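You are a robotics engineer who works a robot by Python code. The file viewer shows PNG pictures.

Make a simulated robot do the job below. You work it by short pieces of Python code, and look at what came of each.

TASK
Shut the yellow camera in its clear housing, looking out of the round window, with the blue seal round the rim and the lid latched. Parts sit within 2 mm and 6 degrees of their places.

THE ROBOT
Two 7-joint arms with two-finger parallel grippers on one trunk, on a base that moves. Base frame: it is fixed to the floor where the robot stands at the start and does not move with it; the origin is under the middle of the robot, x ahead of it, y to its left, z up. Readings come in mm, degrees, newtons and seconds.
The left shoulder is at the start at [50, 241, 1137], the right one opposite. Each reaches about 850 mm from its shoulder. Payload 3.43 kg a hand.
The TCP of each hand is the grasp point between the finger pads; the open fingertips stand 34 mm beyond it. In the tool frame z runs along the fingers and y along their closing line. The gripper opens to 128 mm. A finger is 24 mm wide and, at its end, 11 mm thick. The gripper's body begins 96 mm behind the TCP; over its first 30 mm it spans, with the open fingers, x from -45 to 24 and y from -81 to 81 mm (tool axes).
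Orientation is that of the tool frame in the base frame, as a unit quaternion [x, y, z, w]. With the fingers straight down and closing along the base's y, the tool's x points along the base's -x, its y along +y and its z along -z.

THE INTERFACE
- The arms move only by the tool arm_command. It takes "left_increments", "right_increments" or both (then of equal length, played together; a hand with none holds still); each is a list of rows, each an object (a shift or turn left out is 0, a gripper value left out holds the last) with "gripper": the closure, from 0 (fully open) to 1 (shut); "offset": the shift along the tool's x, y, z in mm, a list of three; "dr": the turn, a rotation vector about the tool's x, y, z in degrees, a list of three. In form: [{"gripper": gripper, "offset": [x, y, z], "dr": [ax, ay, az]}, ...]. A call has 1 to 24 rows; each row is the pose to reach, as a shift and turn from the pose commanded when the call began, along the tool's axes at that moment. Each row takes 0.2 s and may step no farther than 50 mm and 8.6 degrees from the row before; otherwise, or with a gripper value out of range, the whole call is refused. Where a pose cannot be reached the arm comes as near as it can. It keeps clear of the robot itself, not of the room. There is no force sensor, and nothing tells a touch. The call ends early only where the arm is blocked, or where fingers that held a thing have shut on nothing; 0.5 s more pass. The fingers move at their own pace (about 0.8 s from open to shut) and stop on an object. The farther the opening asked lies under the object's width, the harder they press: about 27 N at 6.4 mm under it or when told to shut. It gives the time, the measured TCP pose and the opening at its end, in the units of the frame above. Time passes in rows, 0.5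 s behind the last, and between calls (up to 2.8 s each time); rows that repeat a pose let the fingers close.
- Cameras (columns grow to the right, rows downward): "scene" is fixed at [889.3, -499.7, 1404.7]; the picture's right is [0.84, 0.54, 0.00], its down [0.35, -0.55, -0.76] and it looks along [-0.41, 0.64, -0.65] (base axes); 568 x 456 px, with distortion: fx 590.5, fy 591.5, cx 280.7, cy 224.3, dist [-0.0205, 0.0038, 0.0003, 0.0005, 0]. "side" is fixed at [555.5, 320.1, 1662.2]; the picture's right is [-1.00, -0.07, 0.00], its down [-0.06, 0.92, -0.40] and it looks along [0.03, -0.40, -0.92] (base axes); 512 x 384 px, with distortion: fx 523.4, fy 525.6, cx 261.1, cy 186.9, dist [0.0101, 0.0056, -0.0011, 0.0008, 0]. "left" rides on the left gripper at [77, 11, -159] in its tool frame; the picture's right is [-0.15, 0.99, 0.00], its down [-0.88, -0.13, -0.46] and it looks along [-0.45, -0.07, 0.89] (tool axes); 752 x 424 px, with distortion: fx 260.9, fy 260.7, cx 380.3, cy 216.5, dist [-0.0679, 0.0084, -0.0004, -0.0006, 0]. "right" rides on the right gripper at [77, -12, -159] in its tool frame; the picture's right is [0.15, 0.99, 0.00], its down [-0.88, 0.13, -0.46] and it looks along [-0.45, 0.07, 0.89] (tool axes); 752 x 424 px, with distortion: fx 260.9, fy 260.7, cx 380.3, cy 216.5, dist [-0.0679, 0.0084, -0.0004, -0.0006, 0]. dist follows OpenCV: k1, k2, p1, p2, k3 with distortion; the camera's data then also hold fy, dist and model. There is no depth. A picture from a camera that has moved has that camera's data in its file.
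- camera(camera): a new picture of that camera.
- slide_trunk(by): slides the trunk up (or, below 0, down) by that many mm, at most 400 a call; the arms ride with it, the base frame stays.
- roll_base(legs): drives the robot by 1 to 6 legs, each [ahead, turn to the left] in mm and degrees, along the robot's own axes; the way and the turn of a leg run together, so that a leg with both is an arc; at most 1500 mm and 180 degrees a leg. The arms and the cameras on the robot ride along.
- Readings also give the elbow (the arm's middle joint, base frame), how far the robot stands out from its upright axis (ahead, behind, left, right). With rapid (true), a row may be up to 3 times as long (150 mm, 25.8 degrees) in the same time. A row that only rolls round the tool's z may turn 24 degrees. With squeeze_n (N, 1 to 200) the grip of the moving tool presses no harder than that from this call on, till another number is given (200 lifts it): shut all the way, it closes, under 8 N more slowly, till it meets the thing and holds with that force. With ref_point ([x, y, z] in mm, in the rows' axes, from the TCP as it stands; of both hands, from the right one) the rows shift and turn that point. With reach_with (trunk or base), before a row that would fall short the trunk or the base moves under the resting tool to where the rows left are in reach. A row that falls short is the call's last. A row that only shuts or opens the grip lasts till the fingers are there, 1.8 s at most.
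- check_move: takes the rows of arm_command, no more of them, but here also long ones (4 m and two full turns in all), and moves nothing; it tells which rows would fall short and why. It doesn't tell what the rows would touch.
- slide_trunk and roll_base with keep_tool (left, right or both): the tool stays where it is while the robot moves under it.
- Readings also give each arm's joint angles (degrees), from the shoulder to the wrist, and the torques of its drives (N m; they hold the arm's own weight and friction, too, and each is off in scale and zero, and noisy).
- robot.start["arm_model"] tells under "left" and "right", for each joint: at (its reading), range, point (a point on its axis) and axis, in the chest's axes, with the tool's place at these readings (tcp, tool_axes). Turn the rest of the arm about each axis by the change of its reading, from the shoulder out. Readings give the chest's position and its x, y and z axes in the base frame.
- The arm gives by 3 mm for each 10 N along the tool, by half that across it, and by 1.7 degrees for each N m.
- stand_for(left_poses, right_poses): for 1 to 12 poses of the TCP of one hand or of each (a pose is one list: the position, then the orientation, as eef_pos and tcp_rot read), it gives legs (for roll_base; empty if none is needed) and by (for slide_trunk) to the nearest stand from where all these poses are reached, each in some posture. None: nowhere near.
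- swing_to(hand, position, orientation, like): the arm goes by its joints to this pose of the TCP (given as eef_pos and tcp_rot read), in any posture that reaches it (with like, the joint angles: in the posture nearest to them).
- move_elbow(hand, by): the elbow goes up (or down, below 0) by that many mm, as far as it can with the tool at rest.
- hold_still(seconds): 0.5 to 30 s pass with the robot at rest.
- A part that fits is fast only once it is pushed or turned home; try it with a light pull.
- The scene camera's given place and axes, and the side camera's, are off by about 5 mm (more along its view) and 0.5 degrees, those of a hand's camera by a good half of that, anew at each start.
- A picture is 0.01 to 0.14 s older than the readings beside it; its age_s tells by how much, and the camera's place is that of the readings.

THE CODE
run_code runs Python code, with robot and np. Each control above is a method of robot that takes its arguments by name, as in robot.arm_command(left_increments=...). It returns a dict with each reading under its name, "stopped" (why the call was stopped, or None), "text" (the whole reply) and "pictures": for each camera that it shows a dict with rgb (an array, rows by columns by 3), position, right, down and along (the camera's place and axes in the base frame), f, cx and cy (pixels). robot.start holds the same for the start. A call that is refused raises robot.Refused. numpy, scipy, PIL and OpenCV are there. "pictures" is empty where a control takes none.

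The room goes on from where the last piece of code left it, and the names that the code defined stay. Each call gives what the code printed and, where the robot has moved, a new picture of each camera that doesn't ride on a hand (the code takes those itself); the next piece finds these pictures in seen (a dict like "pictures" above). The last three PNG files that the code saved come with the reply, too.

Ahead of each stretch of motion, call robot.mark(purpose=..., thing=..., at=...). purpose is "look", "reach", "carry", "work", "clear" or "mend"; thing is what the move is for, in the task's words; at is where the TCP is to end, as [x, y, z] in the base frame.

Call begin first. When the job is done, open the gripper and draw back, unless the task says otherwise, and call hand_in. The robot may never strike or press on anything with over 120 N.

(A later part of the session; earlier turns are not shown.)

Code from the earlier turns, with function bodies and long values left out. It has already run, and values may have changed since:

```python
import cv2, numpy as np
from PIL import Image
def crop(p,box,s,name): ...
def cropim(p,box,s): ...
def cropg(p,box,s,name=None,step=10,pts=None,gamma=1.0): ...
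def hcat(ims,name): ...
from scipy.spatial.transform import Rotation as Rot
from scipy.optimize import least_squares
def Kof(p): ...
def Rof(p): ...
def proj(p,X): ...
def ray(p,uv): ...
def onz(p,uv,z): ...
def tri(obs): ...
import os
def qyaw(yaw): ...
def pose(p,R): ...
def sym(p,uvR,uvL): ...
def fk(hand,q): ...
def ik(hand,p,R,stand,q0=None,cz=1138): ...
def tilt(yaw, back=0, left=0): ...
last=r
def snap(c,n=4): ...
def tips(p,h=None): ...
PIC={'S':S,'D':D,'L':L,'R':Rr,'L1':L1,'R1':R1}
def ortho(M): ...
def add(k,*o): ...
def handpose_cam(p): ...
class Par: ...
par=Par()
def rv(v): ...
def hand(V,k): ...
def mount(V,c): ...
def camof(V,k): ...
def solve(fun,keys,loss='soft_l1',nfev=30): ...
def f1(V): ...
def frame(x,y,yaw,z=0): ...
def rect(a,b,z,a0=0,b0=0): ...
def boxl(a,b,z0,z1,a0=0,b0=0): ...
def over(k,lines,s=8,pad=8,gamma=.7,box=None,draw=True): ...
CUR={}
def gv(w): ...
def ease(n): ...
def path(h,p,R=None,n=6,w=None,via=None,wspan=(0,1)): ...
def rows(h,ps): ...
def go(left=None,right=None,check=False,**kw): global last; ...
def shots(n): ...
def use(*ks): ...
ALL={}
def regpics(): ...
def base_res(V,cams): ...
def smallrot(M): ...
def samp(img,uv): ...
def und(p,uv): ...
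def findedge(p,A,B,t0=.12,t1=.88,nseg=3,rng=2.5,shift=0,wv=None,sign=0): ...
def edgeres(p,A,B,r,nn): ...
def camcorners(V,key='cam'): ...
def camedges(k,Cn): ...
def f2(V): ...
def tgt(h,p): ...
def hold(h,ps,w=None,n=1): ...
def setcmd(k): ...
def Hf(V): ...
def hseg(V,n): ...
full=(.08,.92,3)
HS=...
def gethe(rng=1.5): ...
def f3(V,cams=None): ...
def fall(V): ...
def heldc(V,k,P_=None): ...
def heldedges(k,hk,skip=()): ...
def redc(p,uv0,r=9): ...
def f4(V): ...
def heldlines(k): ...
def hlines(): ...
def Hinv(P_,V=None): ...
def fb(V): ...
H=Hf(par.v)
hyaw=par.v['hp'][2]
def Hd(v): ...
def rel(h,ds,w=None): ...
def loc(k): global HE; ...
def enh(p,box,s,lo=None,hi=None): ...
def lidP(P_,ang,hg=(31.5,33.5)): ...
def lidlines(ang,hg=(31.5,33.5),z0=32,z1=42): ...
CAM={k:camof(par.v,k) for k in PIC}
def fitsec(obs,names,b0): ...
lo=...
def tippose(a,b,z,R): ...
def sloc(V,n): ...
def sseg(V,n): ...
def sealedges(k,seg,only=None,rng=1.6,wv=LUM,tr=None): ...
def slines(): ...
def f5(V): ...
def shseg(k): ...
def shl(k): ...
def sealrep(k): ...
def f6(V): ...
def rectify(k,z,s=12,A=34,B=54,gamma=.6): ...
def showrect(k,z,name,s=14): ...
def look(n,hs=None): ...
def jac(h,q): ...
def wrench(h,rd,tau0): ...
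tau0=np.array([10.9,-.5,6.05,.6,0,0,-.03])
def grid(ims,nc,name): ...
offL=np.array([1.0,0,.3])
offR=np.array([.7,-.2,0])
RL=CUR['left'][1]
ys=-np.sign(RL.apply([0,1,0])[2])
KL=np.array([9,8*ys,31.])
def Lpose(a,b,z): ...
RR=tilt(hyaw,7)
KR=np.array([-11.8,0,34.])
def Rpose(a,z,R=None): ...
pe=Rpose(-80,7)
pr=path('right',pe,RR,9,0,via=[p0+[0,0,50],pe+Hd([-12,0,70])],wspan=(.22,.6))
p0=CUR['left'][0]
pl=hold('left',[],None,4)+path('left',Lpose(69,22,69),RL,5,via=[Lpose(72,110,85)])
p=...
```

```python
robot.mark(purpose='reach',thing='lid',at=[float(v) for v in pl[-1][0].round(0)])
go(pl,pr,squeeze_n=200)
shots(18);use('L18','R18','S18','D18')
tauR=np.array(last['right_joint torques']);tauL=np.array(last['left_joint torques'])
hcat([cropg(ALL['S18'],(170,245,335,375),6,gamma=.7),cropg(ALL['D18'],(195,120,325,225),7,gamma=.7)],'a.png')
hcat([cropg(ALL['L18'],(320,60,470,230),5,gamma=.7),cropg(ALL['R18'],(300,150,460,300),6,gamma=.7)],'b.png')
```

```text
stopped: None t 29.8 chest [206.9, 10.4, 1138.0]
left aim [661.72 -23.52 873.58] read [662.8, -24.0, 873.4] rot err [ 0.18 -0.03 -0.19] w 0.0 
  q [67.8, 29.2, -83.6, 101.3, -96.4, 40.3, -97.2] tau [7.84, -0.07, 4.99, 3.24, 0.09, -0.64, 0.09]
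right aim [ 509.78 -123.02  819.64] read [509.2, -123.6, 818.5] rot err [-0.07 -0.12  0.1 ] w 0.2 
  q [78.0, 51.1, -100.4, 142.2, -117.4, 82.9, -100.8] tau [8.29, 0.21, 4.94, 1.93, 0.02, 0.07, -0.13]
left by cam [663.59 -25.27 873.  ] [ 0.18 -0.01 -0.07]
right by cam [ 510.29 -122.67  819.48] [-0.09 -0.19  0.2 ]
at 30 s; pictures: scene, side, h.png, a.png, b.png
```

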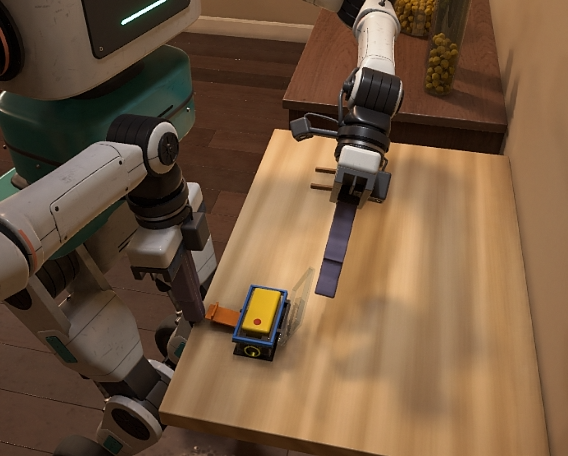

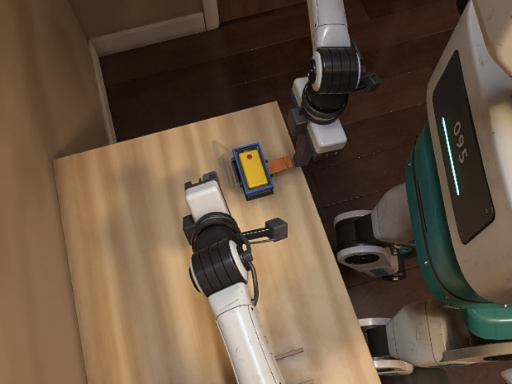

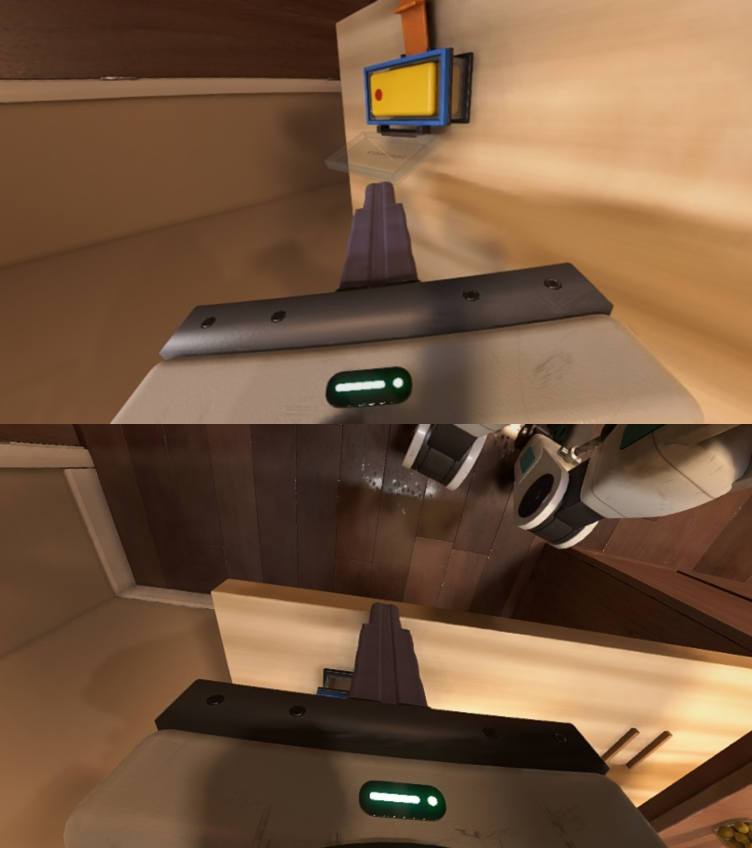

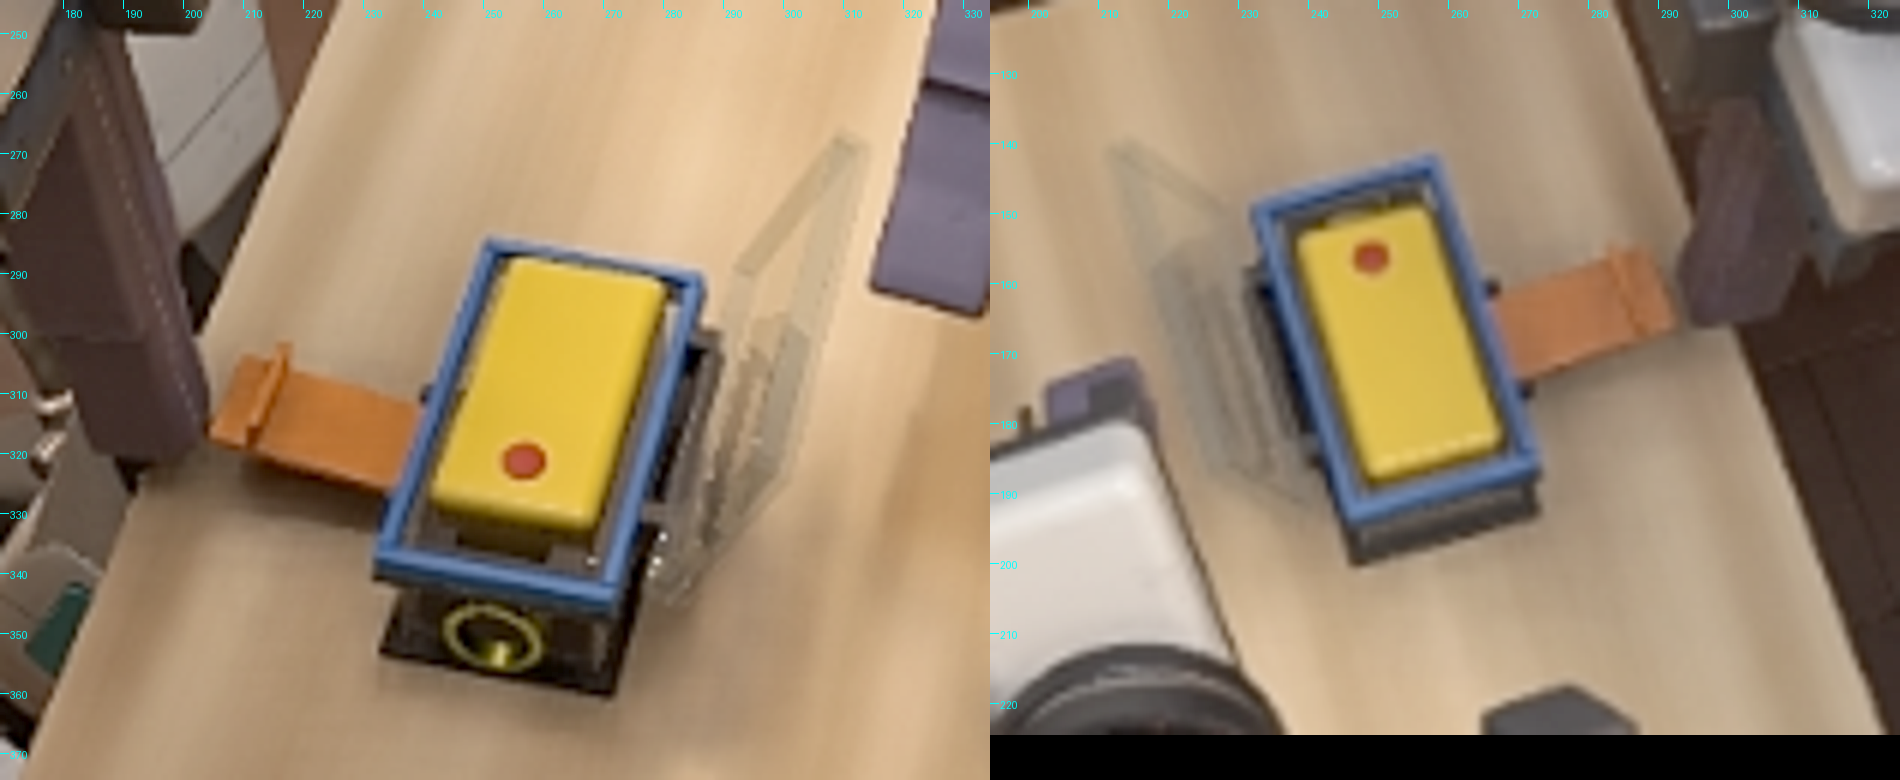

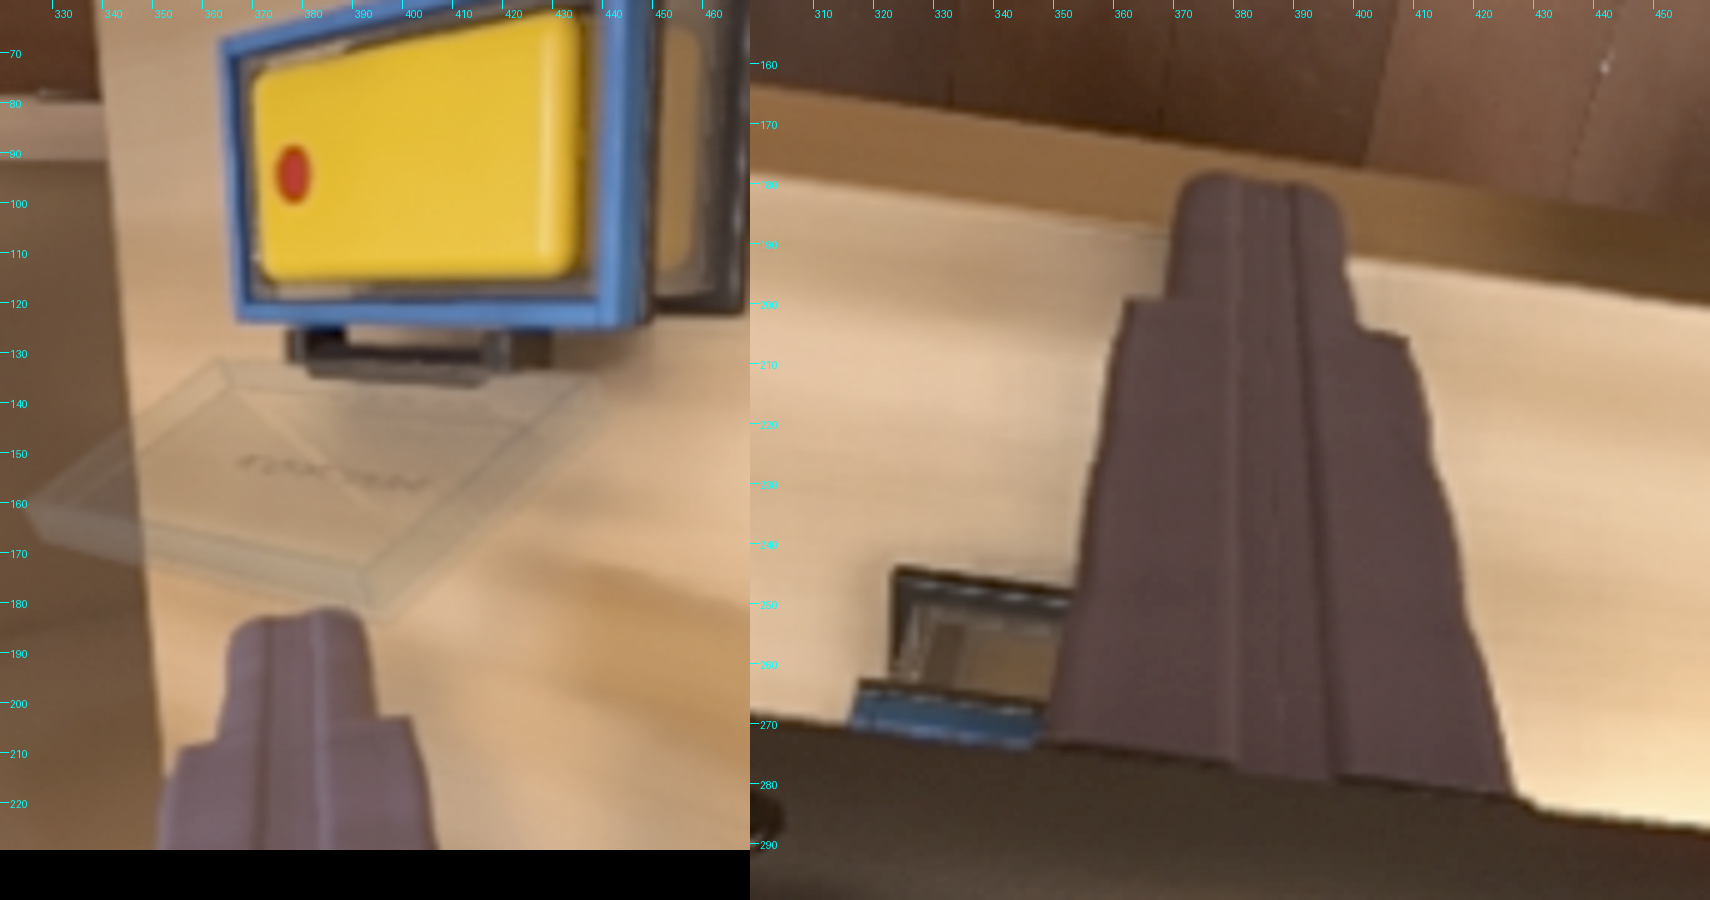

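```python
for k in['R12','R13','R14','R15','R16','L12']:HS.pop(k,None)
for k in list(PIC):
    if k[1:] in('12','13','14','15','16','6','7','10') or k in('L9','L11','L17'):PIC.pop(k)
def look2(n,k,hs):
    setcmd(k);par.add('c'+k,np.zeros(6),[5,5,5,1,1,1]);c_=ALL[k]['cmd'];ALL[k]['cmd']=(c_[0],c_[1],'c'+k);HS[k]=hs;loc(k)
look2(18,'L18',[('bk',*full),('fk',*full),('Bl',.85,.97,1),('bh',.85,.97,1)])
CAM.update({k:camof(par.v,k) for k in PIC})
lo+=[('L18','bi',-1,(364,130.3)),('L18','bi',1,(438.5,133.5)),('L18','bo',1,(442,141)),('L18','ti',-1,(323.5,160)),('L18','to',-1,(328,167.5)),('L18','ti',1,(392,173)),('L18','to',1,(397,184.5))]
x=fitsec(lo,['ti','to','bi','bo'],46)[1:].reshape(4,2)
def fl(q):
    P_=lidP([[-q[3],0,q[5]],[-q[3],0,q[4]],[q[3],0,q[5]],[q[3],0,q[4]]],q[0],q[1:3]);return np.r_[(P_[:,[0,2]]-x).ravel(),(q[1]-29.2)/.5,(q[2]-33.5)/1.5]
s=least_squares(fl,[115,29,34,25,42,33]);print(s.x,s.fun)
ls=[H(lidP(l,s.x[0],s.x[1:3])) for l in boxl(s.x[3],46.6,s.x[5],s.x[4])]+[H(rect(25.7,46.7,32.1)),H(rect(25.7,46.7,28.1)),H(rect(25.7,46.7,0))]
over('L18',ls,7).save('a.png')
```

```text
rms 0.7741709373603537 422
rms 0.7843004209081177 426
L18 tcp in housing [80.98 41.   92.7 ] [-49.3  -10.31   3.39] true-cmd [ 0.34  0.18 -0.56]
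fk [-0.2]; Bl [0.08]; bh [-0.05]
half 46.43013287277352 {'ti': [52.8, 84.8], 'to': [60.4, 81.9], 'bi': [31.1, 39.6], 'bo': [37.3, 36.0]} 2.4698340582529283
[116.08  29.51  35.25  25.38  42.23  34.53] [ 0.24  0.05 -0.49 -0.41 -0.38 -0.34  0.25 -0.08  0.62  1.17]
at 30 s; pictures: a.png
```

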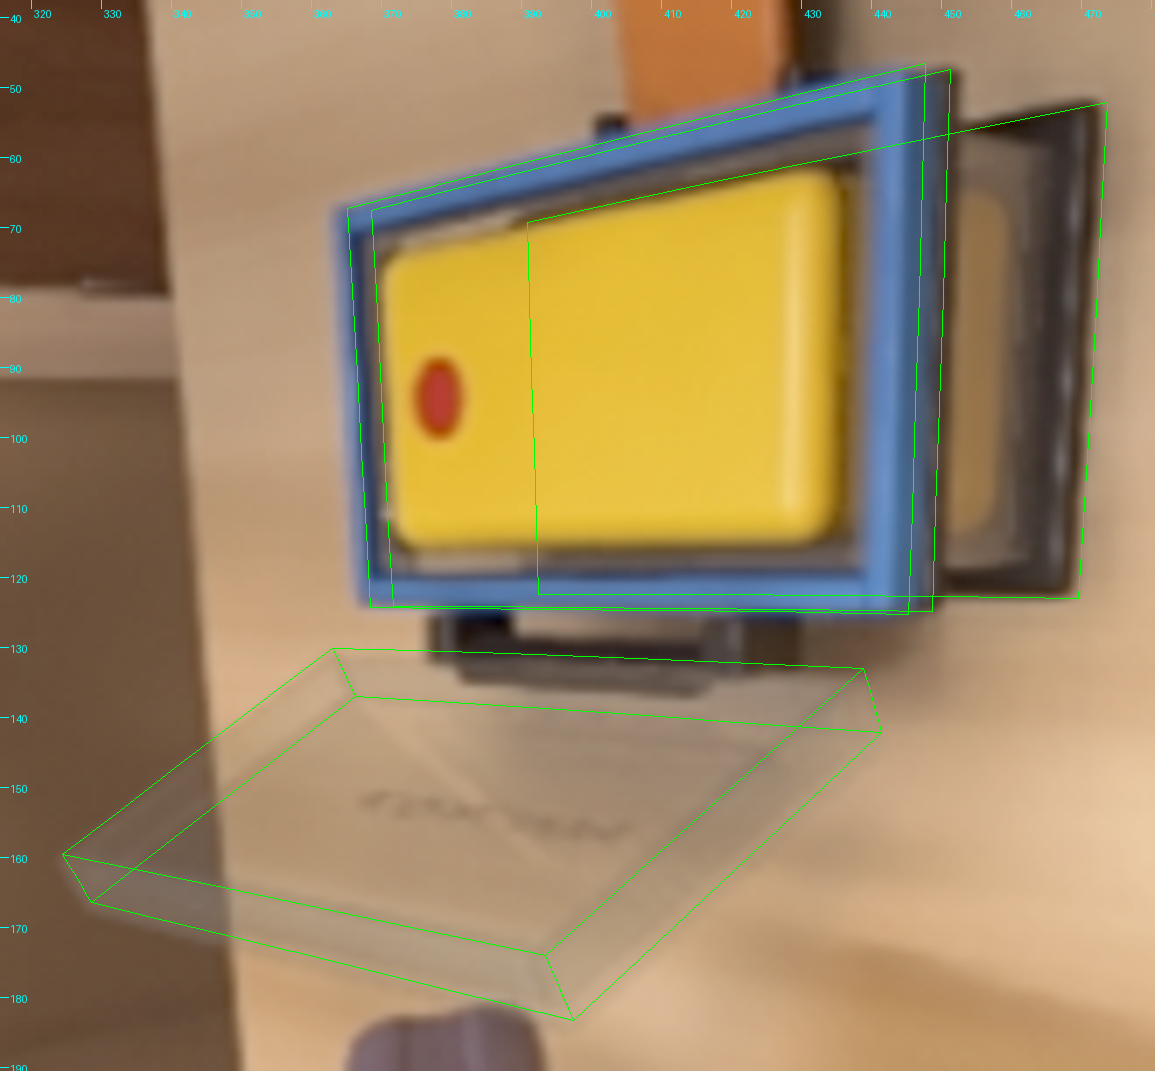

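```python
offL=np.array([.6,.1,-.3])
def arcK(th,s=39,d_=10.5):
    t=np.radians(th);return 29.5-s*np.cos(t)+d_*np.sin(t),34.5+s*np.sin(t)+d_*np.cos(t)
ks=[(63,70.5),(53,72.5)]+[arcK(t) for t in(92,74,56,39,24,12,4.5,1)]
pl=[(Lpose(a,22,z),RL,None) for a,z in ks];print(np.round(ks,1))
r=go(pl,check=True)
if 'every row' in r['text']:
    robot.mark(purpose='work',thing='lid',at=[float(v) for v in pl[-1][0].round(0)])
    go(pl)
    shots(19);use('L19','R19','S19','D19')
    hcat([cropg(ALL['S19'],(170,245,335,375),6,gamma=.7),cropg(ALL['D19'],(195,120,325,225),6,gamma=.7)],'a.png')
    cropg(ALL['L19'],(310,80,470,250),7,'b.png',gamma=.7)
```

```text
[[63.  70.5]
 [53.  72.5]
 [41.4 73.1]
 [28.8 74.9]
 [16.4 72.7]
 [ 5.8 67.2]
 [-1.9 60. ]
 [-6.5 52.9]
 [-8.6 48. ]
 [-9.3 45.7]]
every row is in reach
stopped: None t 32.0 chest [206.7, 10.8, 1138.1]
left aim [588.69 -50.83 850.86] read [591.4, -49.6, 854.0] rot err [-0.06 -0.33  0.1 ] w 0.0 
  q [62.6, 29.4, -86.5, 114.0, -118.1, 39.8, -77.1] tau [5.04, -1.55, 3.28, 3.99, 0.39, -0.2, 0.09]
left by cam [592.02 -49.61 855.68] [-0.19 -0.42  0.21]
right by cam [ 510.38 -122.73  819.96] [-0.19 -0.22  0.19]
at 32 s; pictures: scene, side, h.png, a.png, b.png
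```

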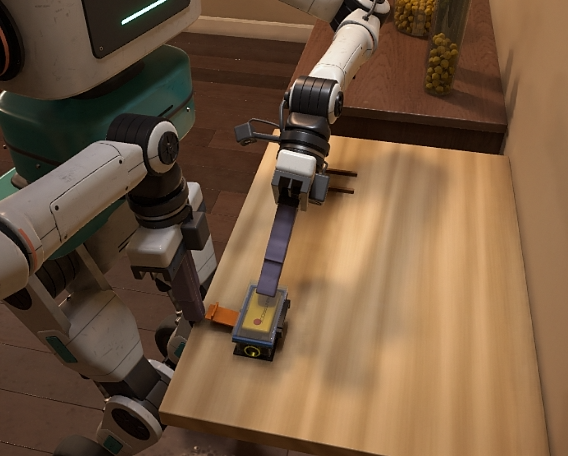

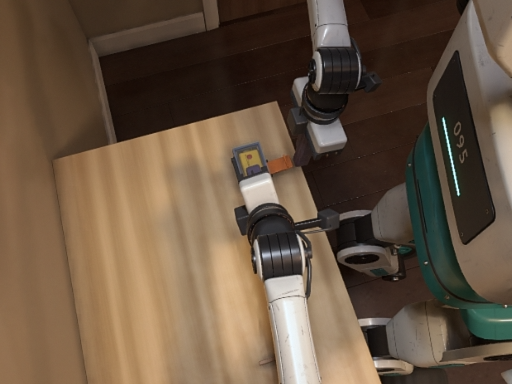

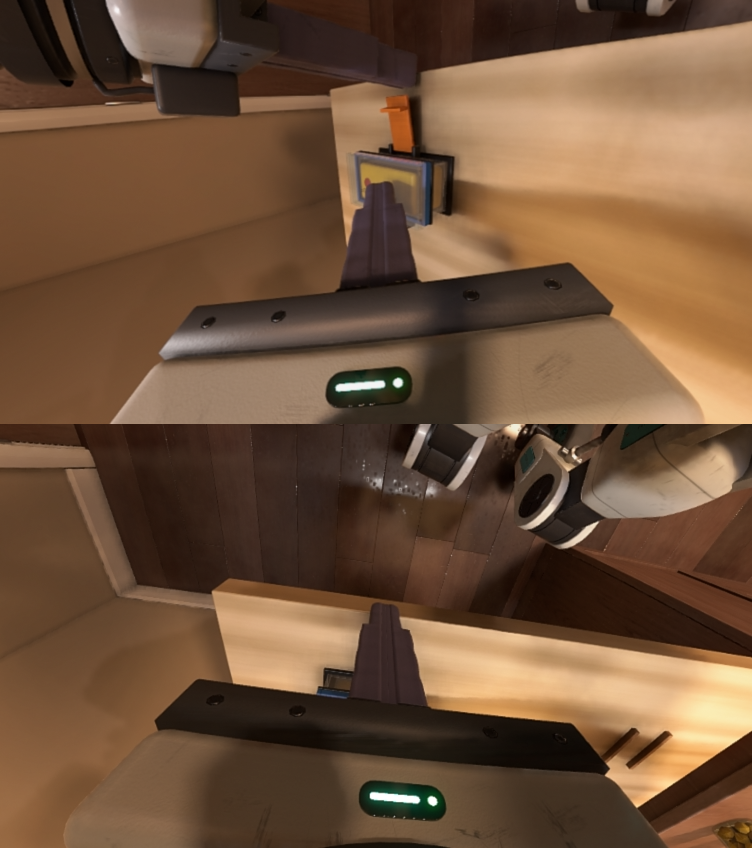

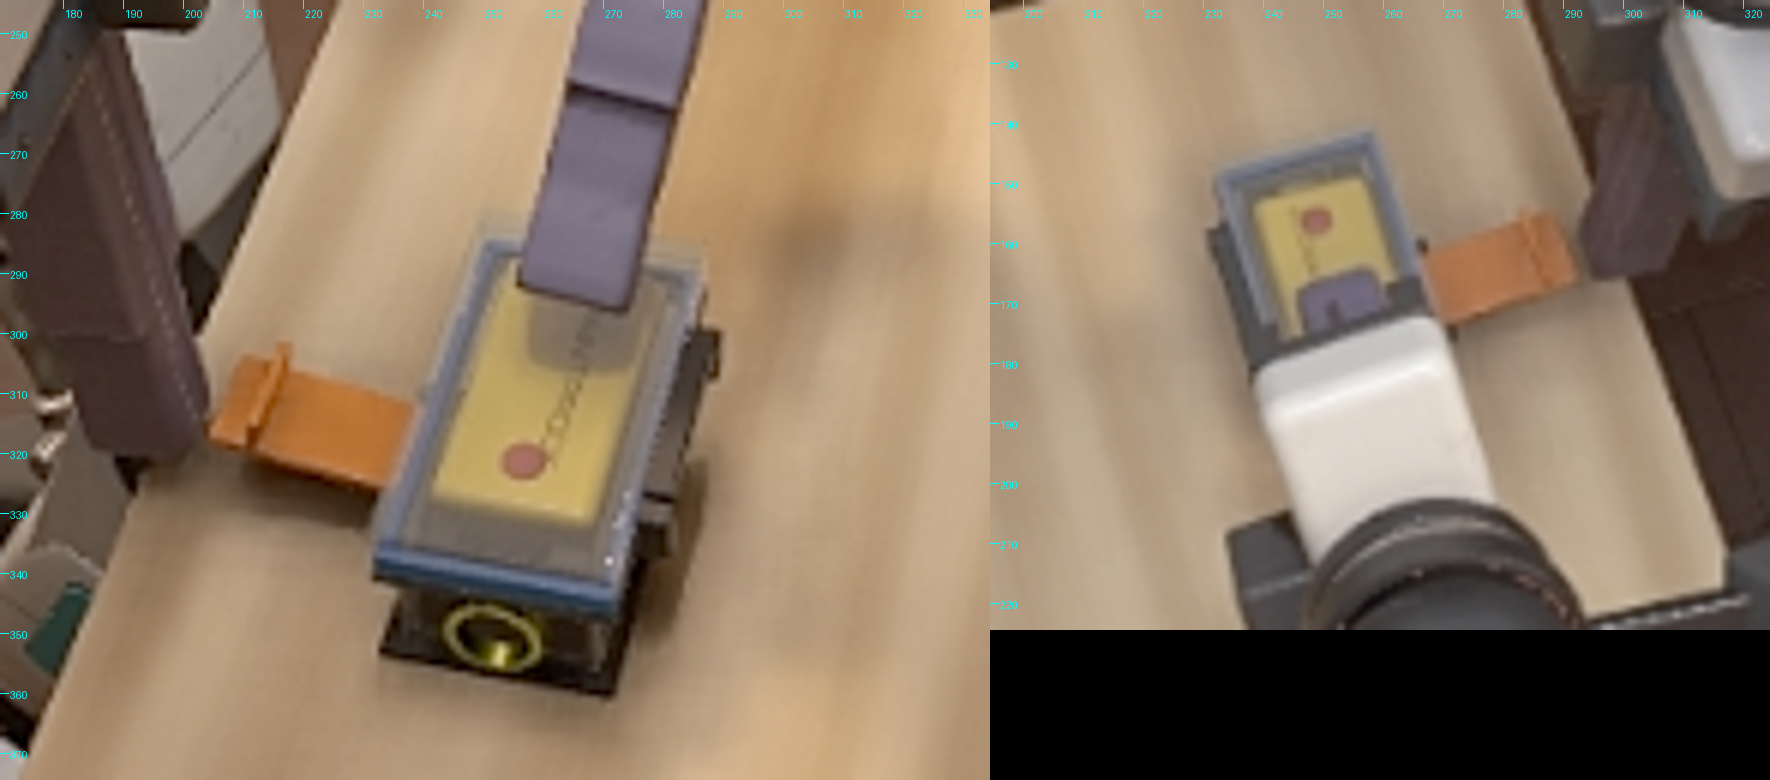

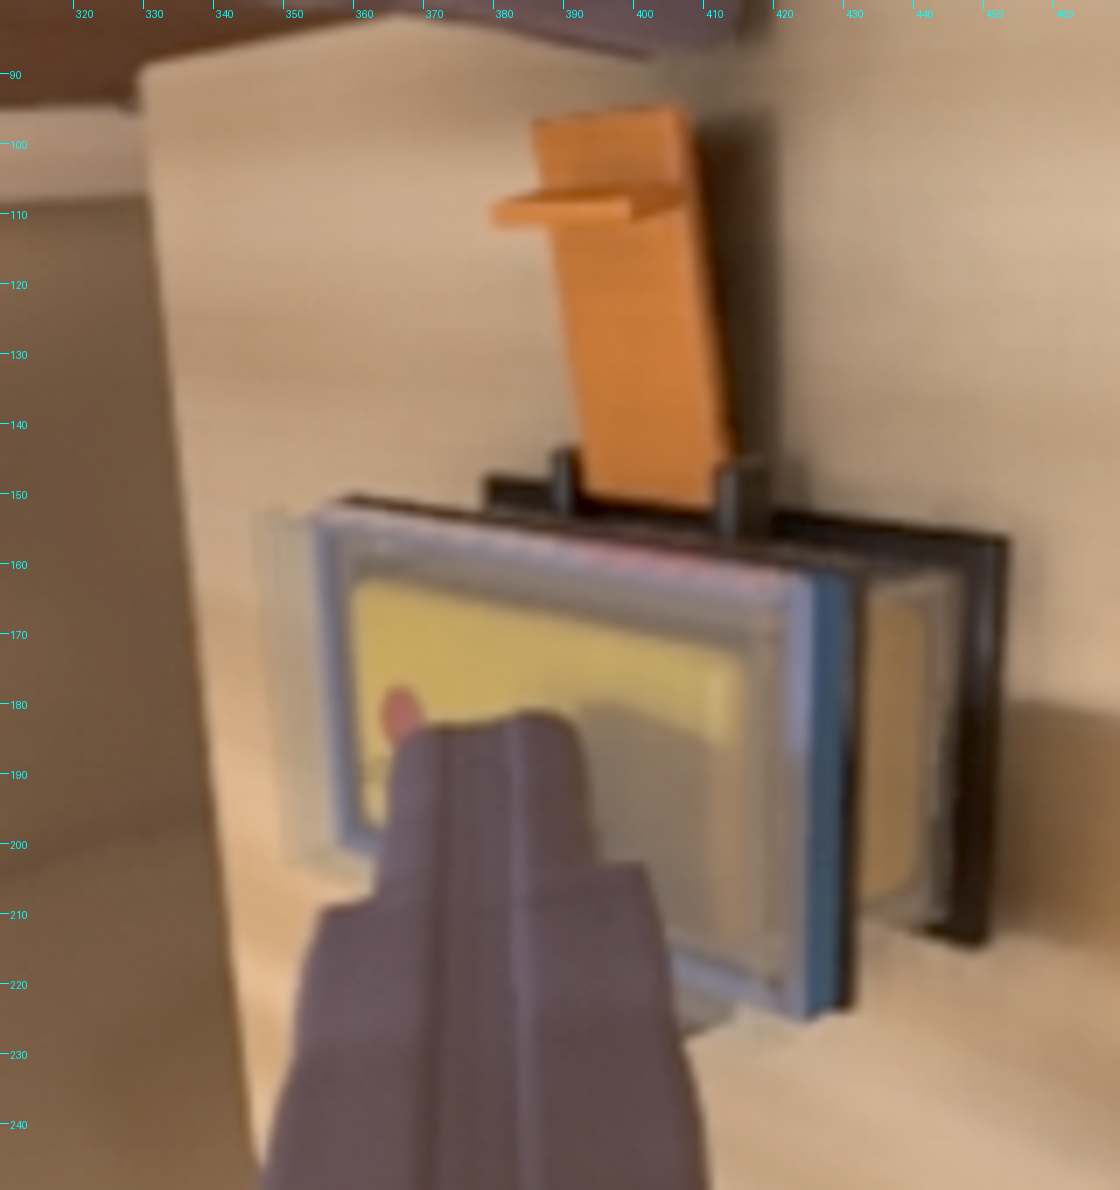

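```python
look2(19,'L19',[('bk',*full),('fk',*full),('bl',.7,.97,2),('bl',.03,.2,1),('bh',.85,.97,1),('fl',.03,.25,1),('bw',.01,.08,1)])
t,Rh=hand(par.v,'L19');print('K',Hinv(t+Rh@KL))
def gravtau(h,q,qref,tref):
    return tref
print(*wrench('left',last,np.array([7.0,-.1,4.9,3.0,.35,-.55,.05])))
CAM.update({k:camof(par.v,k) for k in PIC})
lv=[H(rect(25.7,46.7,z)) for z in(0,28.1,33,41)]
over('L19',lv,12,pad=6,gamma=.8).save('a.png')
hcat([over('S19',lv,11,pad=6,gamma=.9),over('S19',lv,11,pad=6,gamma=.9,draw=False)],'b.png')
hcat([over('R19',lv,16,box=(308,240,358,280),gamma=.6),over('R19',lv,16,box=(308,240,358,280),gamma=.6,draw=False)],'c.png')
```

```text
rms 0.8998098199803215 450
rms 0.9078277233853493 460
L19 tcp in housing [ 5.3  40.5  72.72] [-49.42 -10.56   3.54] true-cmd [2.58 0.72 2.19]
bk [-0.39 -0.37 -0.2 ]; fk [0.28 0.27 0.32]; bl [0.04 0.05]; bl [0.09]; bh [-0.35]; fl [0.33]
K [-7.12 21.83 48.16]
[2.13 3.4  3.75] [-0.15  0.17 -0.1 ]
at 32 s; pictures: a.png, b.png, c.png
```

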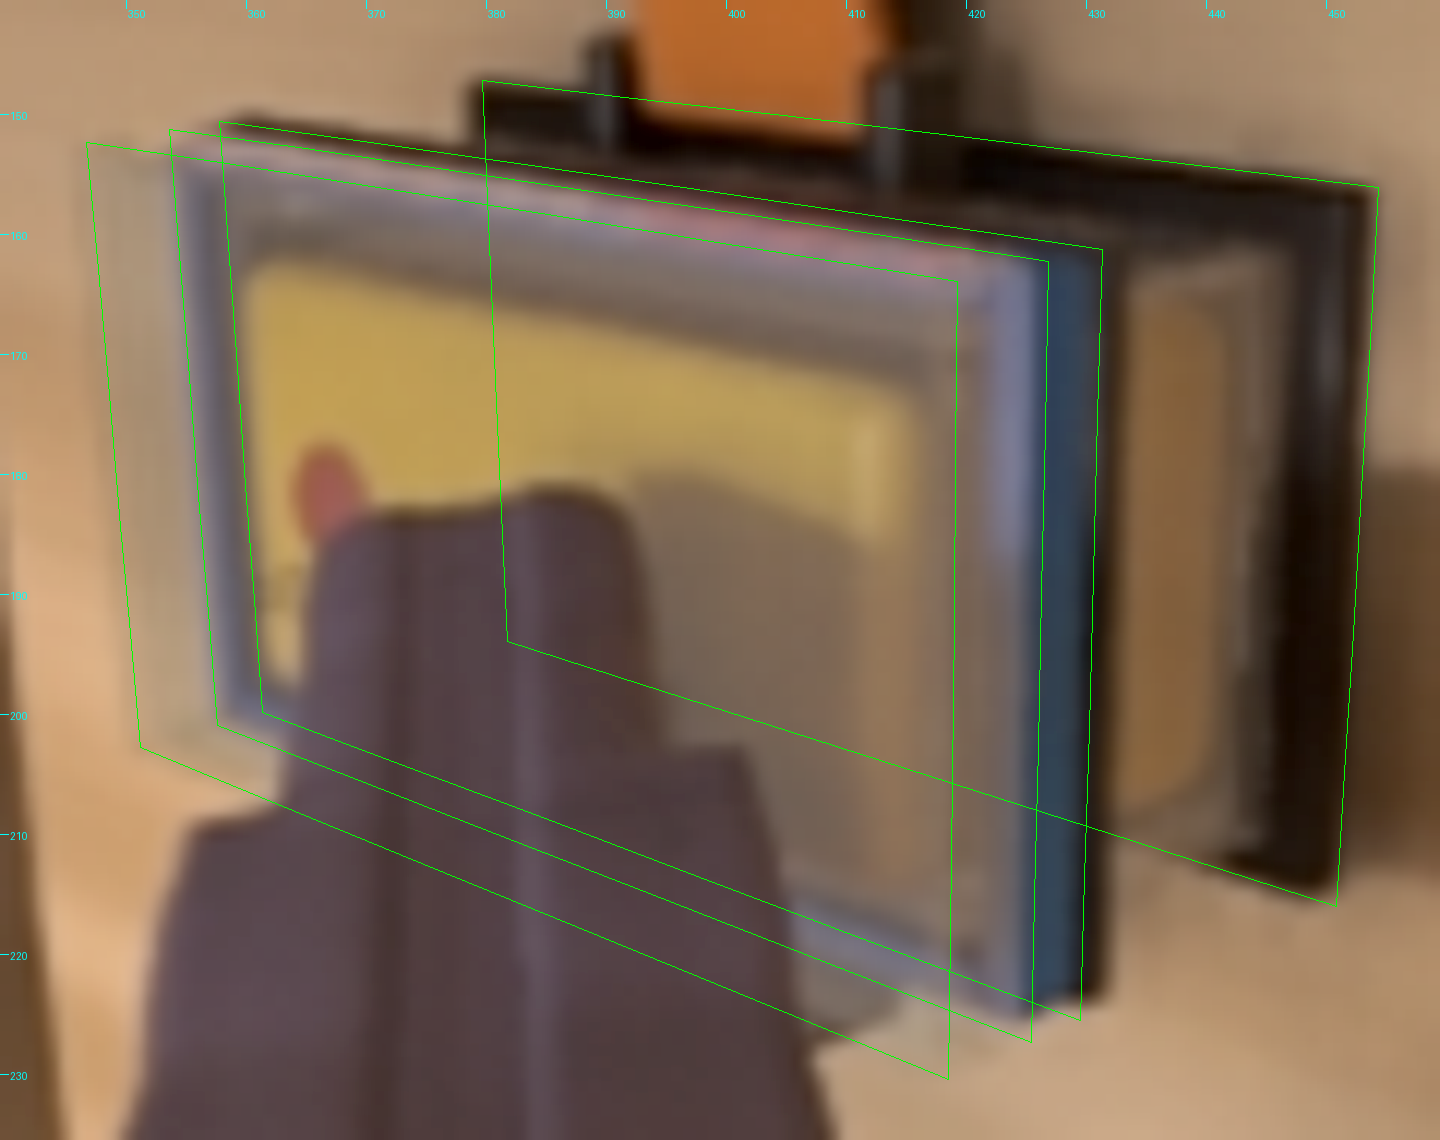

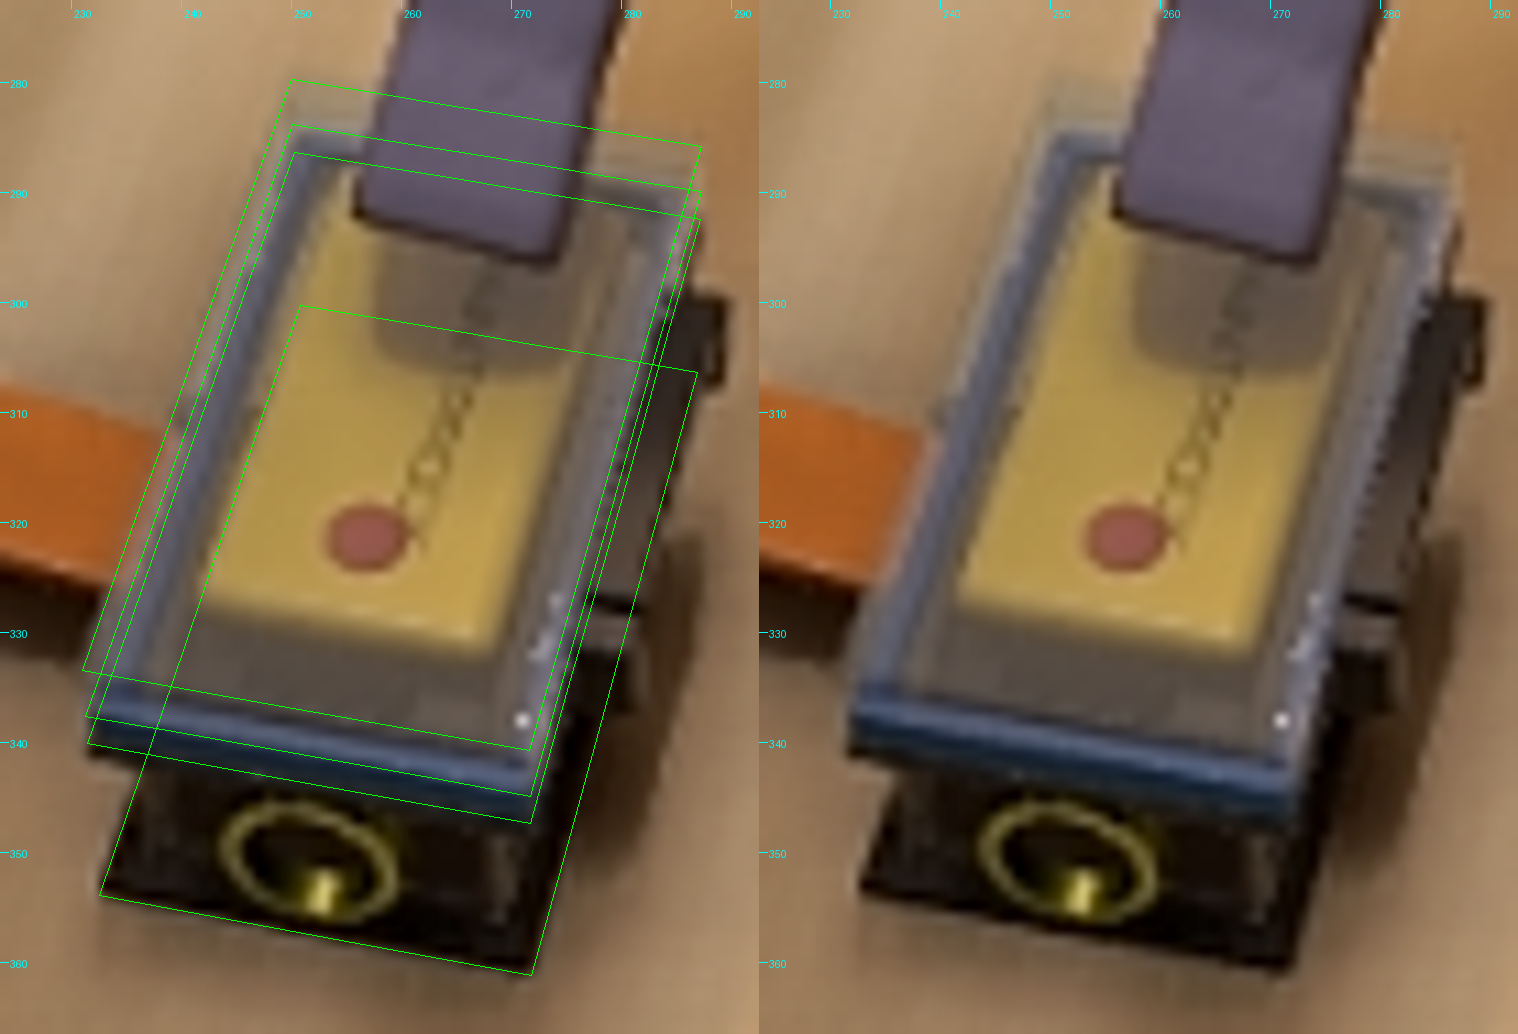

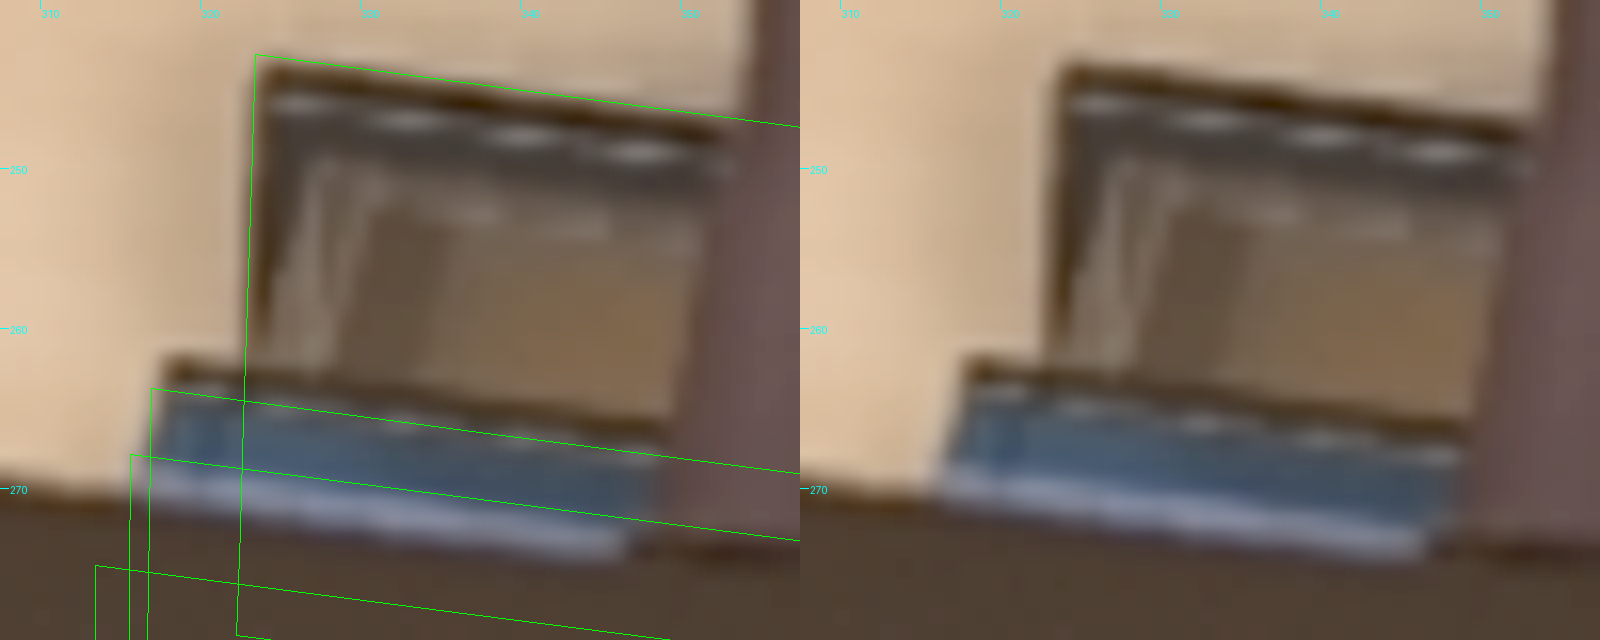

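```python
fitsec([('L19','hu',-1,(379.8,112)),('L19','hu',1,(399.5,111.3)),('L8','hu',-1,(347.3,119.3)),('L8','hu',1,(380.5,114.5)),('L4','hu',-1,(268.7,127.3)),('L2','hu',-1,(82.5,176.3)),
('L19','tip',-1,(385.3,96.7)),('L19','tip',1,(405.3,94.3)),('L8','tip',-1,(345.5,101.5)),('L8','tip',1,(378.5,96.3))],['hu','tip'],12.5)
t,Rh=hand(par.v,'R19');print('KR',Hinv(t+Rh@KR))
offR=np.array([.7,-.2,0])
ks=[(-73.8,7),(-70.9,14.7),(-66.4,25.7),(-59.4,35.4),(-50,42.9),(-43.5,45.8),(-40,47)]
pr=[(Rpose(a,z),RR,None) for a,z in ks]
r=go(None,pr+[(Rpose(-28,47),RR,None)],check=True)
if 'every row' in r['text']:
    robot.mark(purpose='work',thing='latch of the lid',at=[float(v) for v in Rpose(-30,47).round(0)])
    go(None,pr)
    shots(20);use('L20','R20','S20','D20');os.remove('h.png')
    hcat([cropg(ALL['S20'],(190,255,310,375),7,gamma=.7),cropg(ALL['D20'],(215,120,315,215),7,gamma=.7)],'a.png')
    cropg(ALL['L20'],(320,90,470,240),7,'b.png',gamma=.7)
```

```text
half 12.23891335647248 {'hu': [-61.0, 26.3], 'tip': [-73.1, 19.6]} 0.44369933672381023
KR [-79.87   0.43   7.18]
every row is in reach
stopped: None t 33.9 chest [206.7, 10.6, 1138.0]
right aim [ 547.29 -109.13  859.64] read [548.1, -107.7, 859.4] rot err [-0.19 -0.14  0.09] w 0.2 
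  q [83.7, 48.3, -94.1, 136.3, -106.1, 85.2, -105.6] tau [9.07, 0.21, 5.14, 1.35, -0.23, -0.11, -0.05]
left by cam [591.85 -49.85 855.55] [-0.2  -0.5   0.26]
right by cam [ 548.15 -107.9   858.45] [-0.21 -0.23  0.12]
at 34 s; pictures: scene, side, a.png, b.png
```

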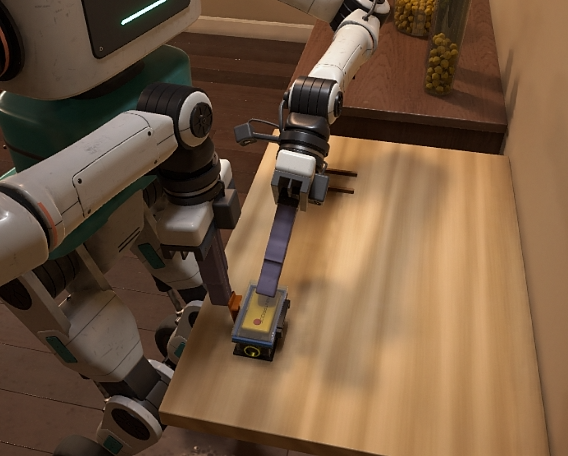

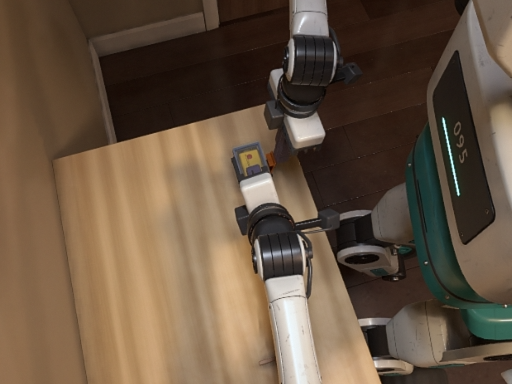

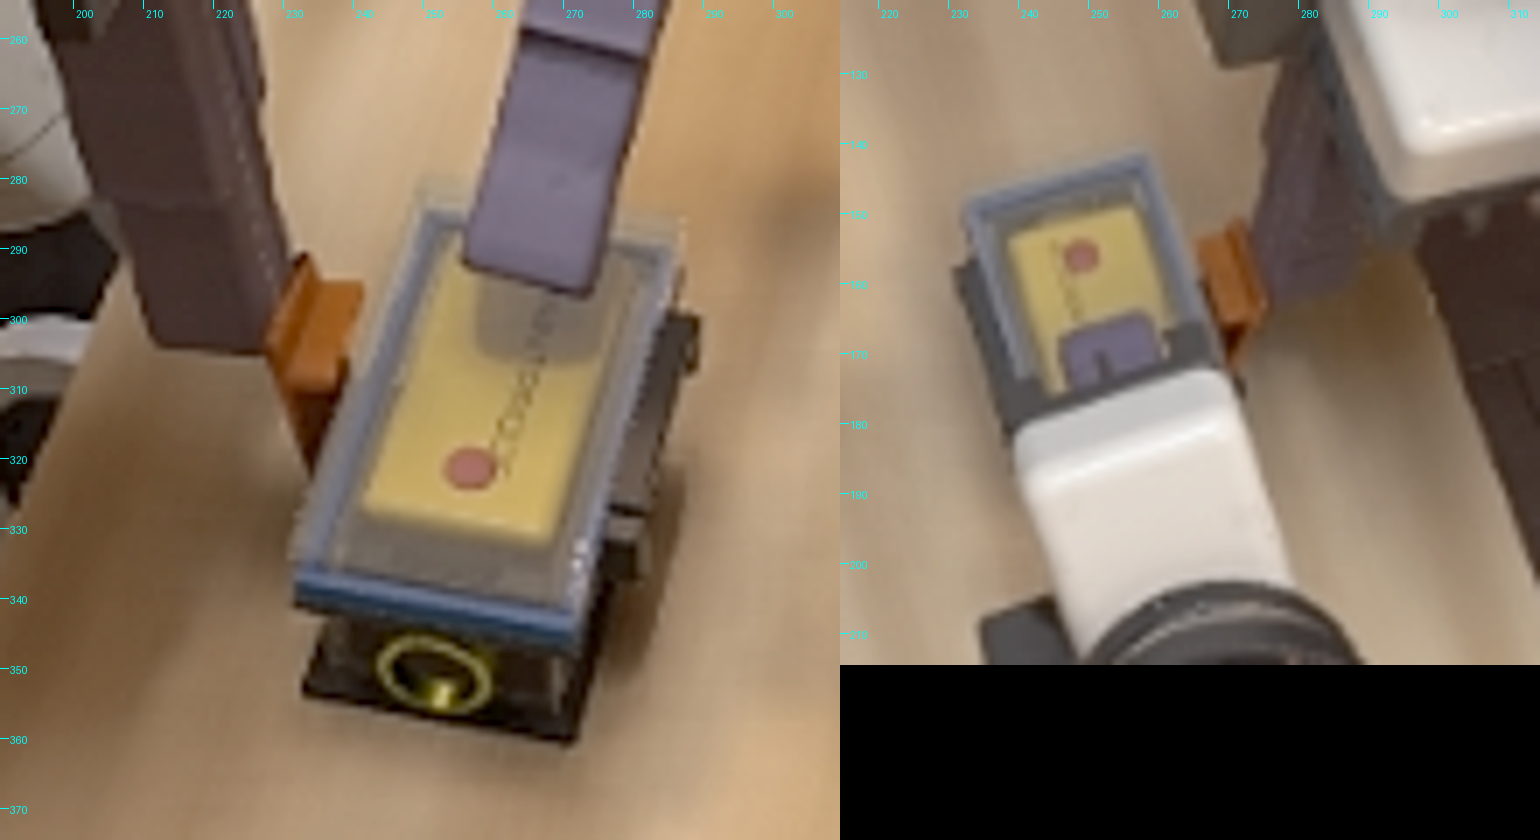

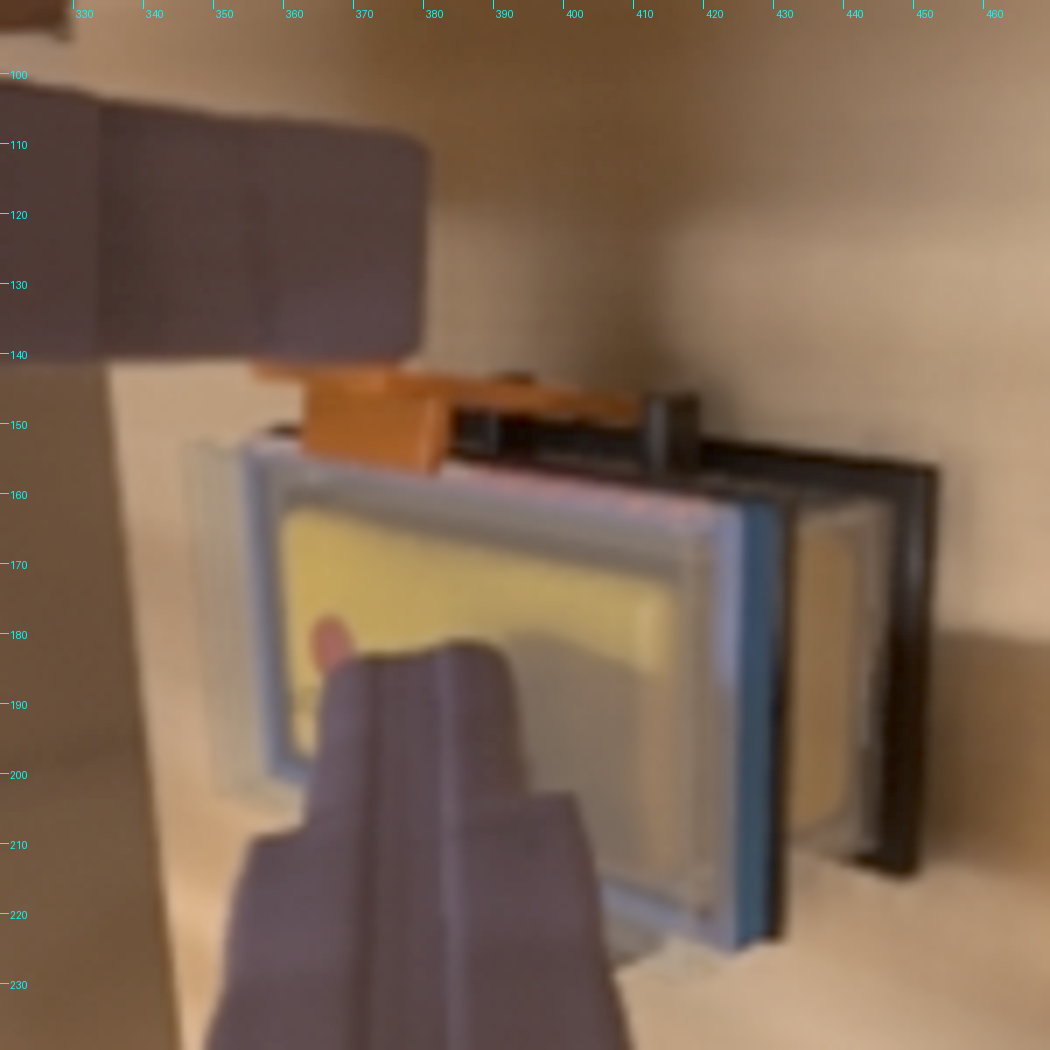

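```python
def onb(p,uv,b):
    d_=ray(p,uv);o=Hinv(p['position']);dd=Hinv(p['position']+d_)-o;return o+dd*(b-o[1])/dd[1]
pL=CAM['L19']
print('hook tip under',onb(pL,(382.3,157.2),12.4),'top',onb(pL,(380,157.2),12.4),onb(pL,(362,154.8),-12.4),'root under',onb(pL,(383.7,146.5),12.4))
print('scene hook top',onb(CAM['S19'],(241.6,294.8),12.4),onb(CAM['S19'],(237,308.7),-12.4))
print('tip',onb(pL,(355.5,143.3),-12.4),onb(pL,(374,145),12.4),onb(CAM['S19'],(233.3,290.3),12.4))
print('lid front top',onb(pL,(345.5,152.5),-46.6),onb(CAM['S19'],(249.5,279.5),46.6))
print('plate root',onb(pL,(411,149.7),12.4),'bracket',onb(pL,(413.5,145),16.5),onb(pL,(419.3,145.8),16.5))
tauR=np.array(last['right_joint torques'])
```

```text
hook tip under [-27.59  12.4   45.9 ] top [-27.91  12.4   48.2 ] [-27.37 -12.4   47.54] root under [-35.59  12.4   44.05]
scene hook top [-27.85  12.4   47.35] [-27.15 -12.4   48.15]
tip [-37.53 -12.4   53.26] [-37.77  12.4   53.47] [-38.73  12.4   53.32]
lid front top [-25.74 -46.6   42.46] [-26.3   46.6   41.44]
plate root [-29.53  12.4   13.93] bracket [-33.86  16.5   15.17] [-32.44  16.5    8.08]
at 34 s; pictures: none, as the robot has not moved
```

```python
go(None,[(Rpose(a,z),RR,None) for a,z in[(-35.5,47.5),(-32,47.7),(-30,47.7)]])
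shots(21);use('L21','R21','S21','D21');os.remove('h.png')
print(*wrench('right',last,np.array([9.3,0.1,5.3,1.3,0,0,-.05])))
hcat([cropg(ALL['S21'],(190,255,310,375),7,gamma=.7),cropg(ALL['D21'],(215,120,315,215),7,gamma=.7)],'a.png')
cropg(ALL['L21'],(335,120,460,235),10,'b.png',gamma=.7)
```

```text
stopped: None t 34.7 chest [206.4, 10.5, 1138.0]
right aim [ 556.67 -105.65  860.34] read [554.9, -107.5, 858.3] rot err [-0.25  0.19  0.21] w 0.2 
  q [83.8, 47.7, -93.9, 134.3, -105.4, 85.1, -107.1] tau [10.48, -0.62, 6.69, -0.45, -0.88, -0.22, -0.16]
left by cam [591.46 -50.59 855.21] [-0.07 -0.54  0.11]
right by cam [ 555.5  -106.2   859.06] [-0.25  0.08  0.31]
[-4.91 -0.43 -0.95] [ 0.16 -0.42 -0.06]
at 35 s; pictures: scene, side, a.png, b.png
```

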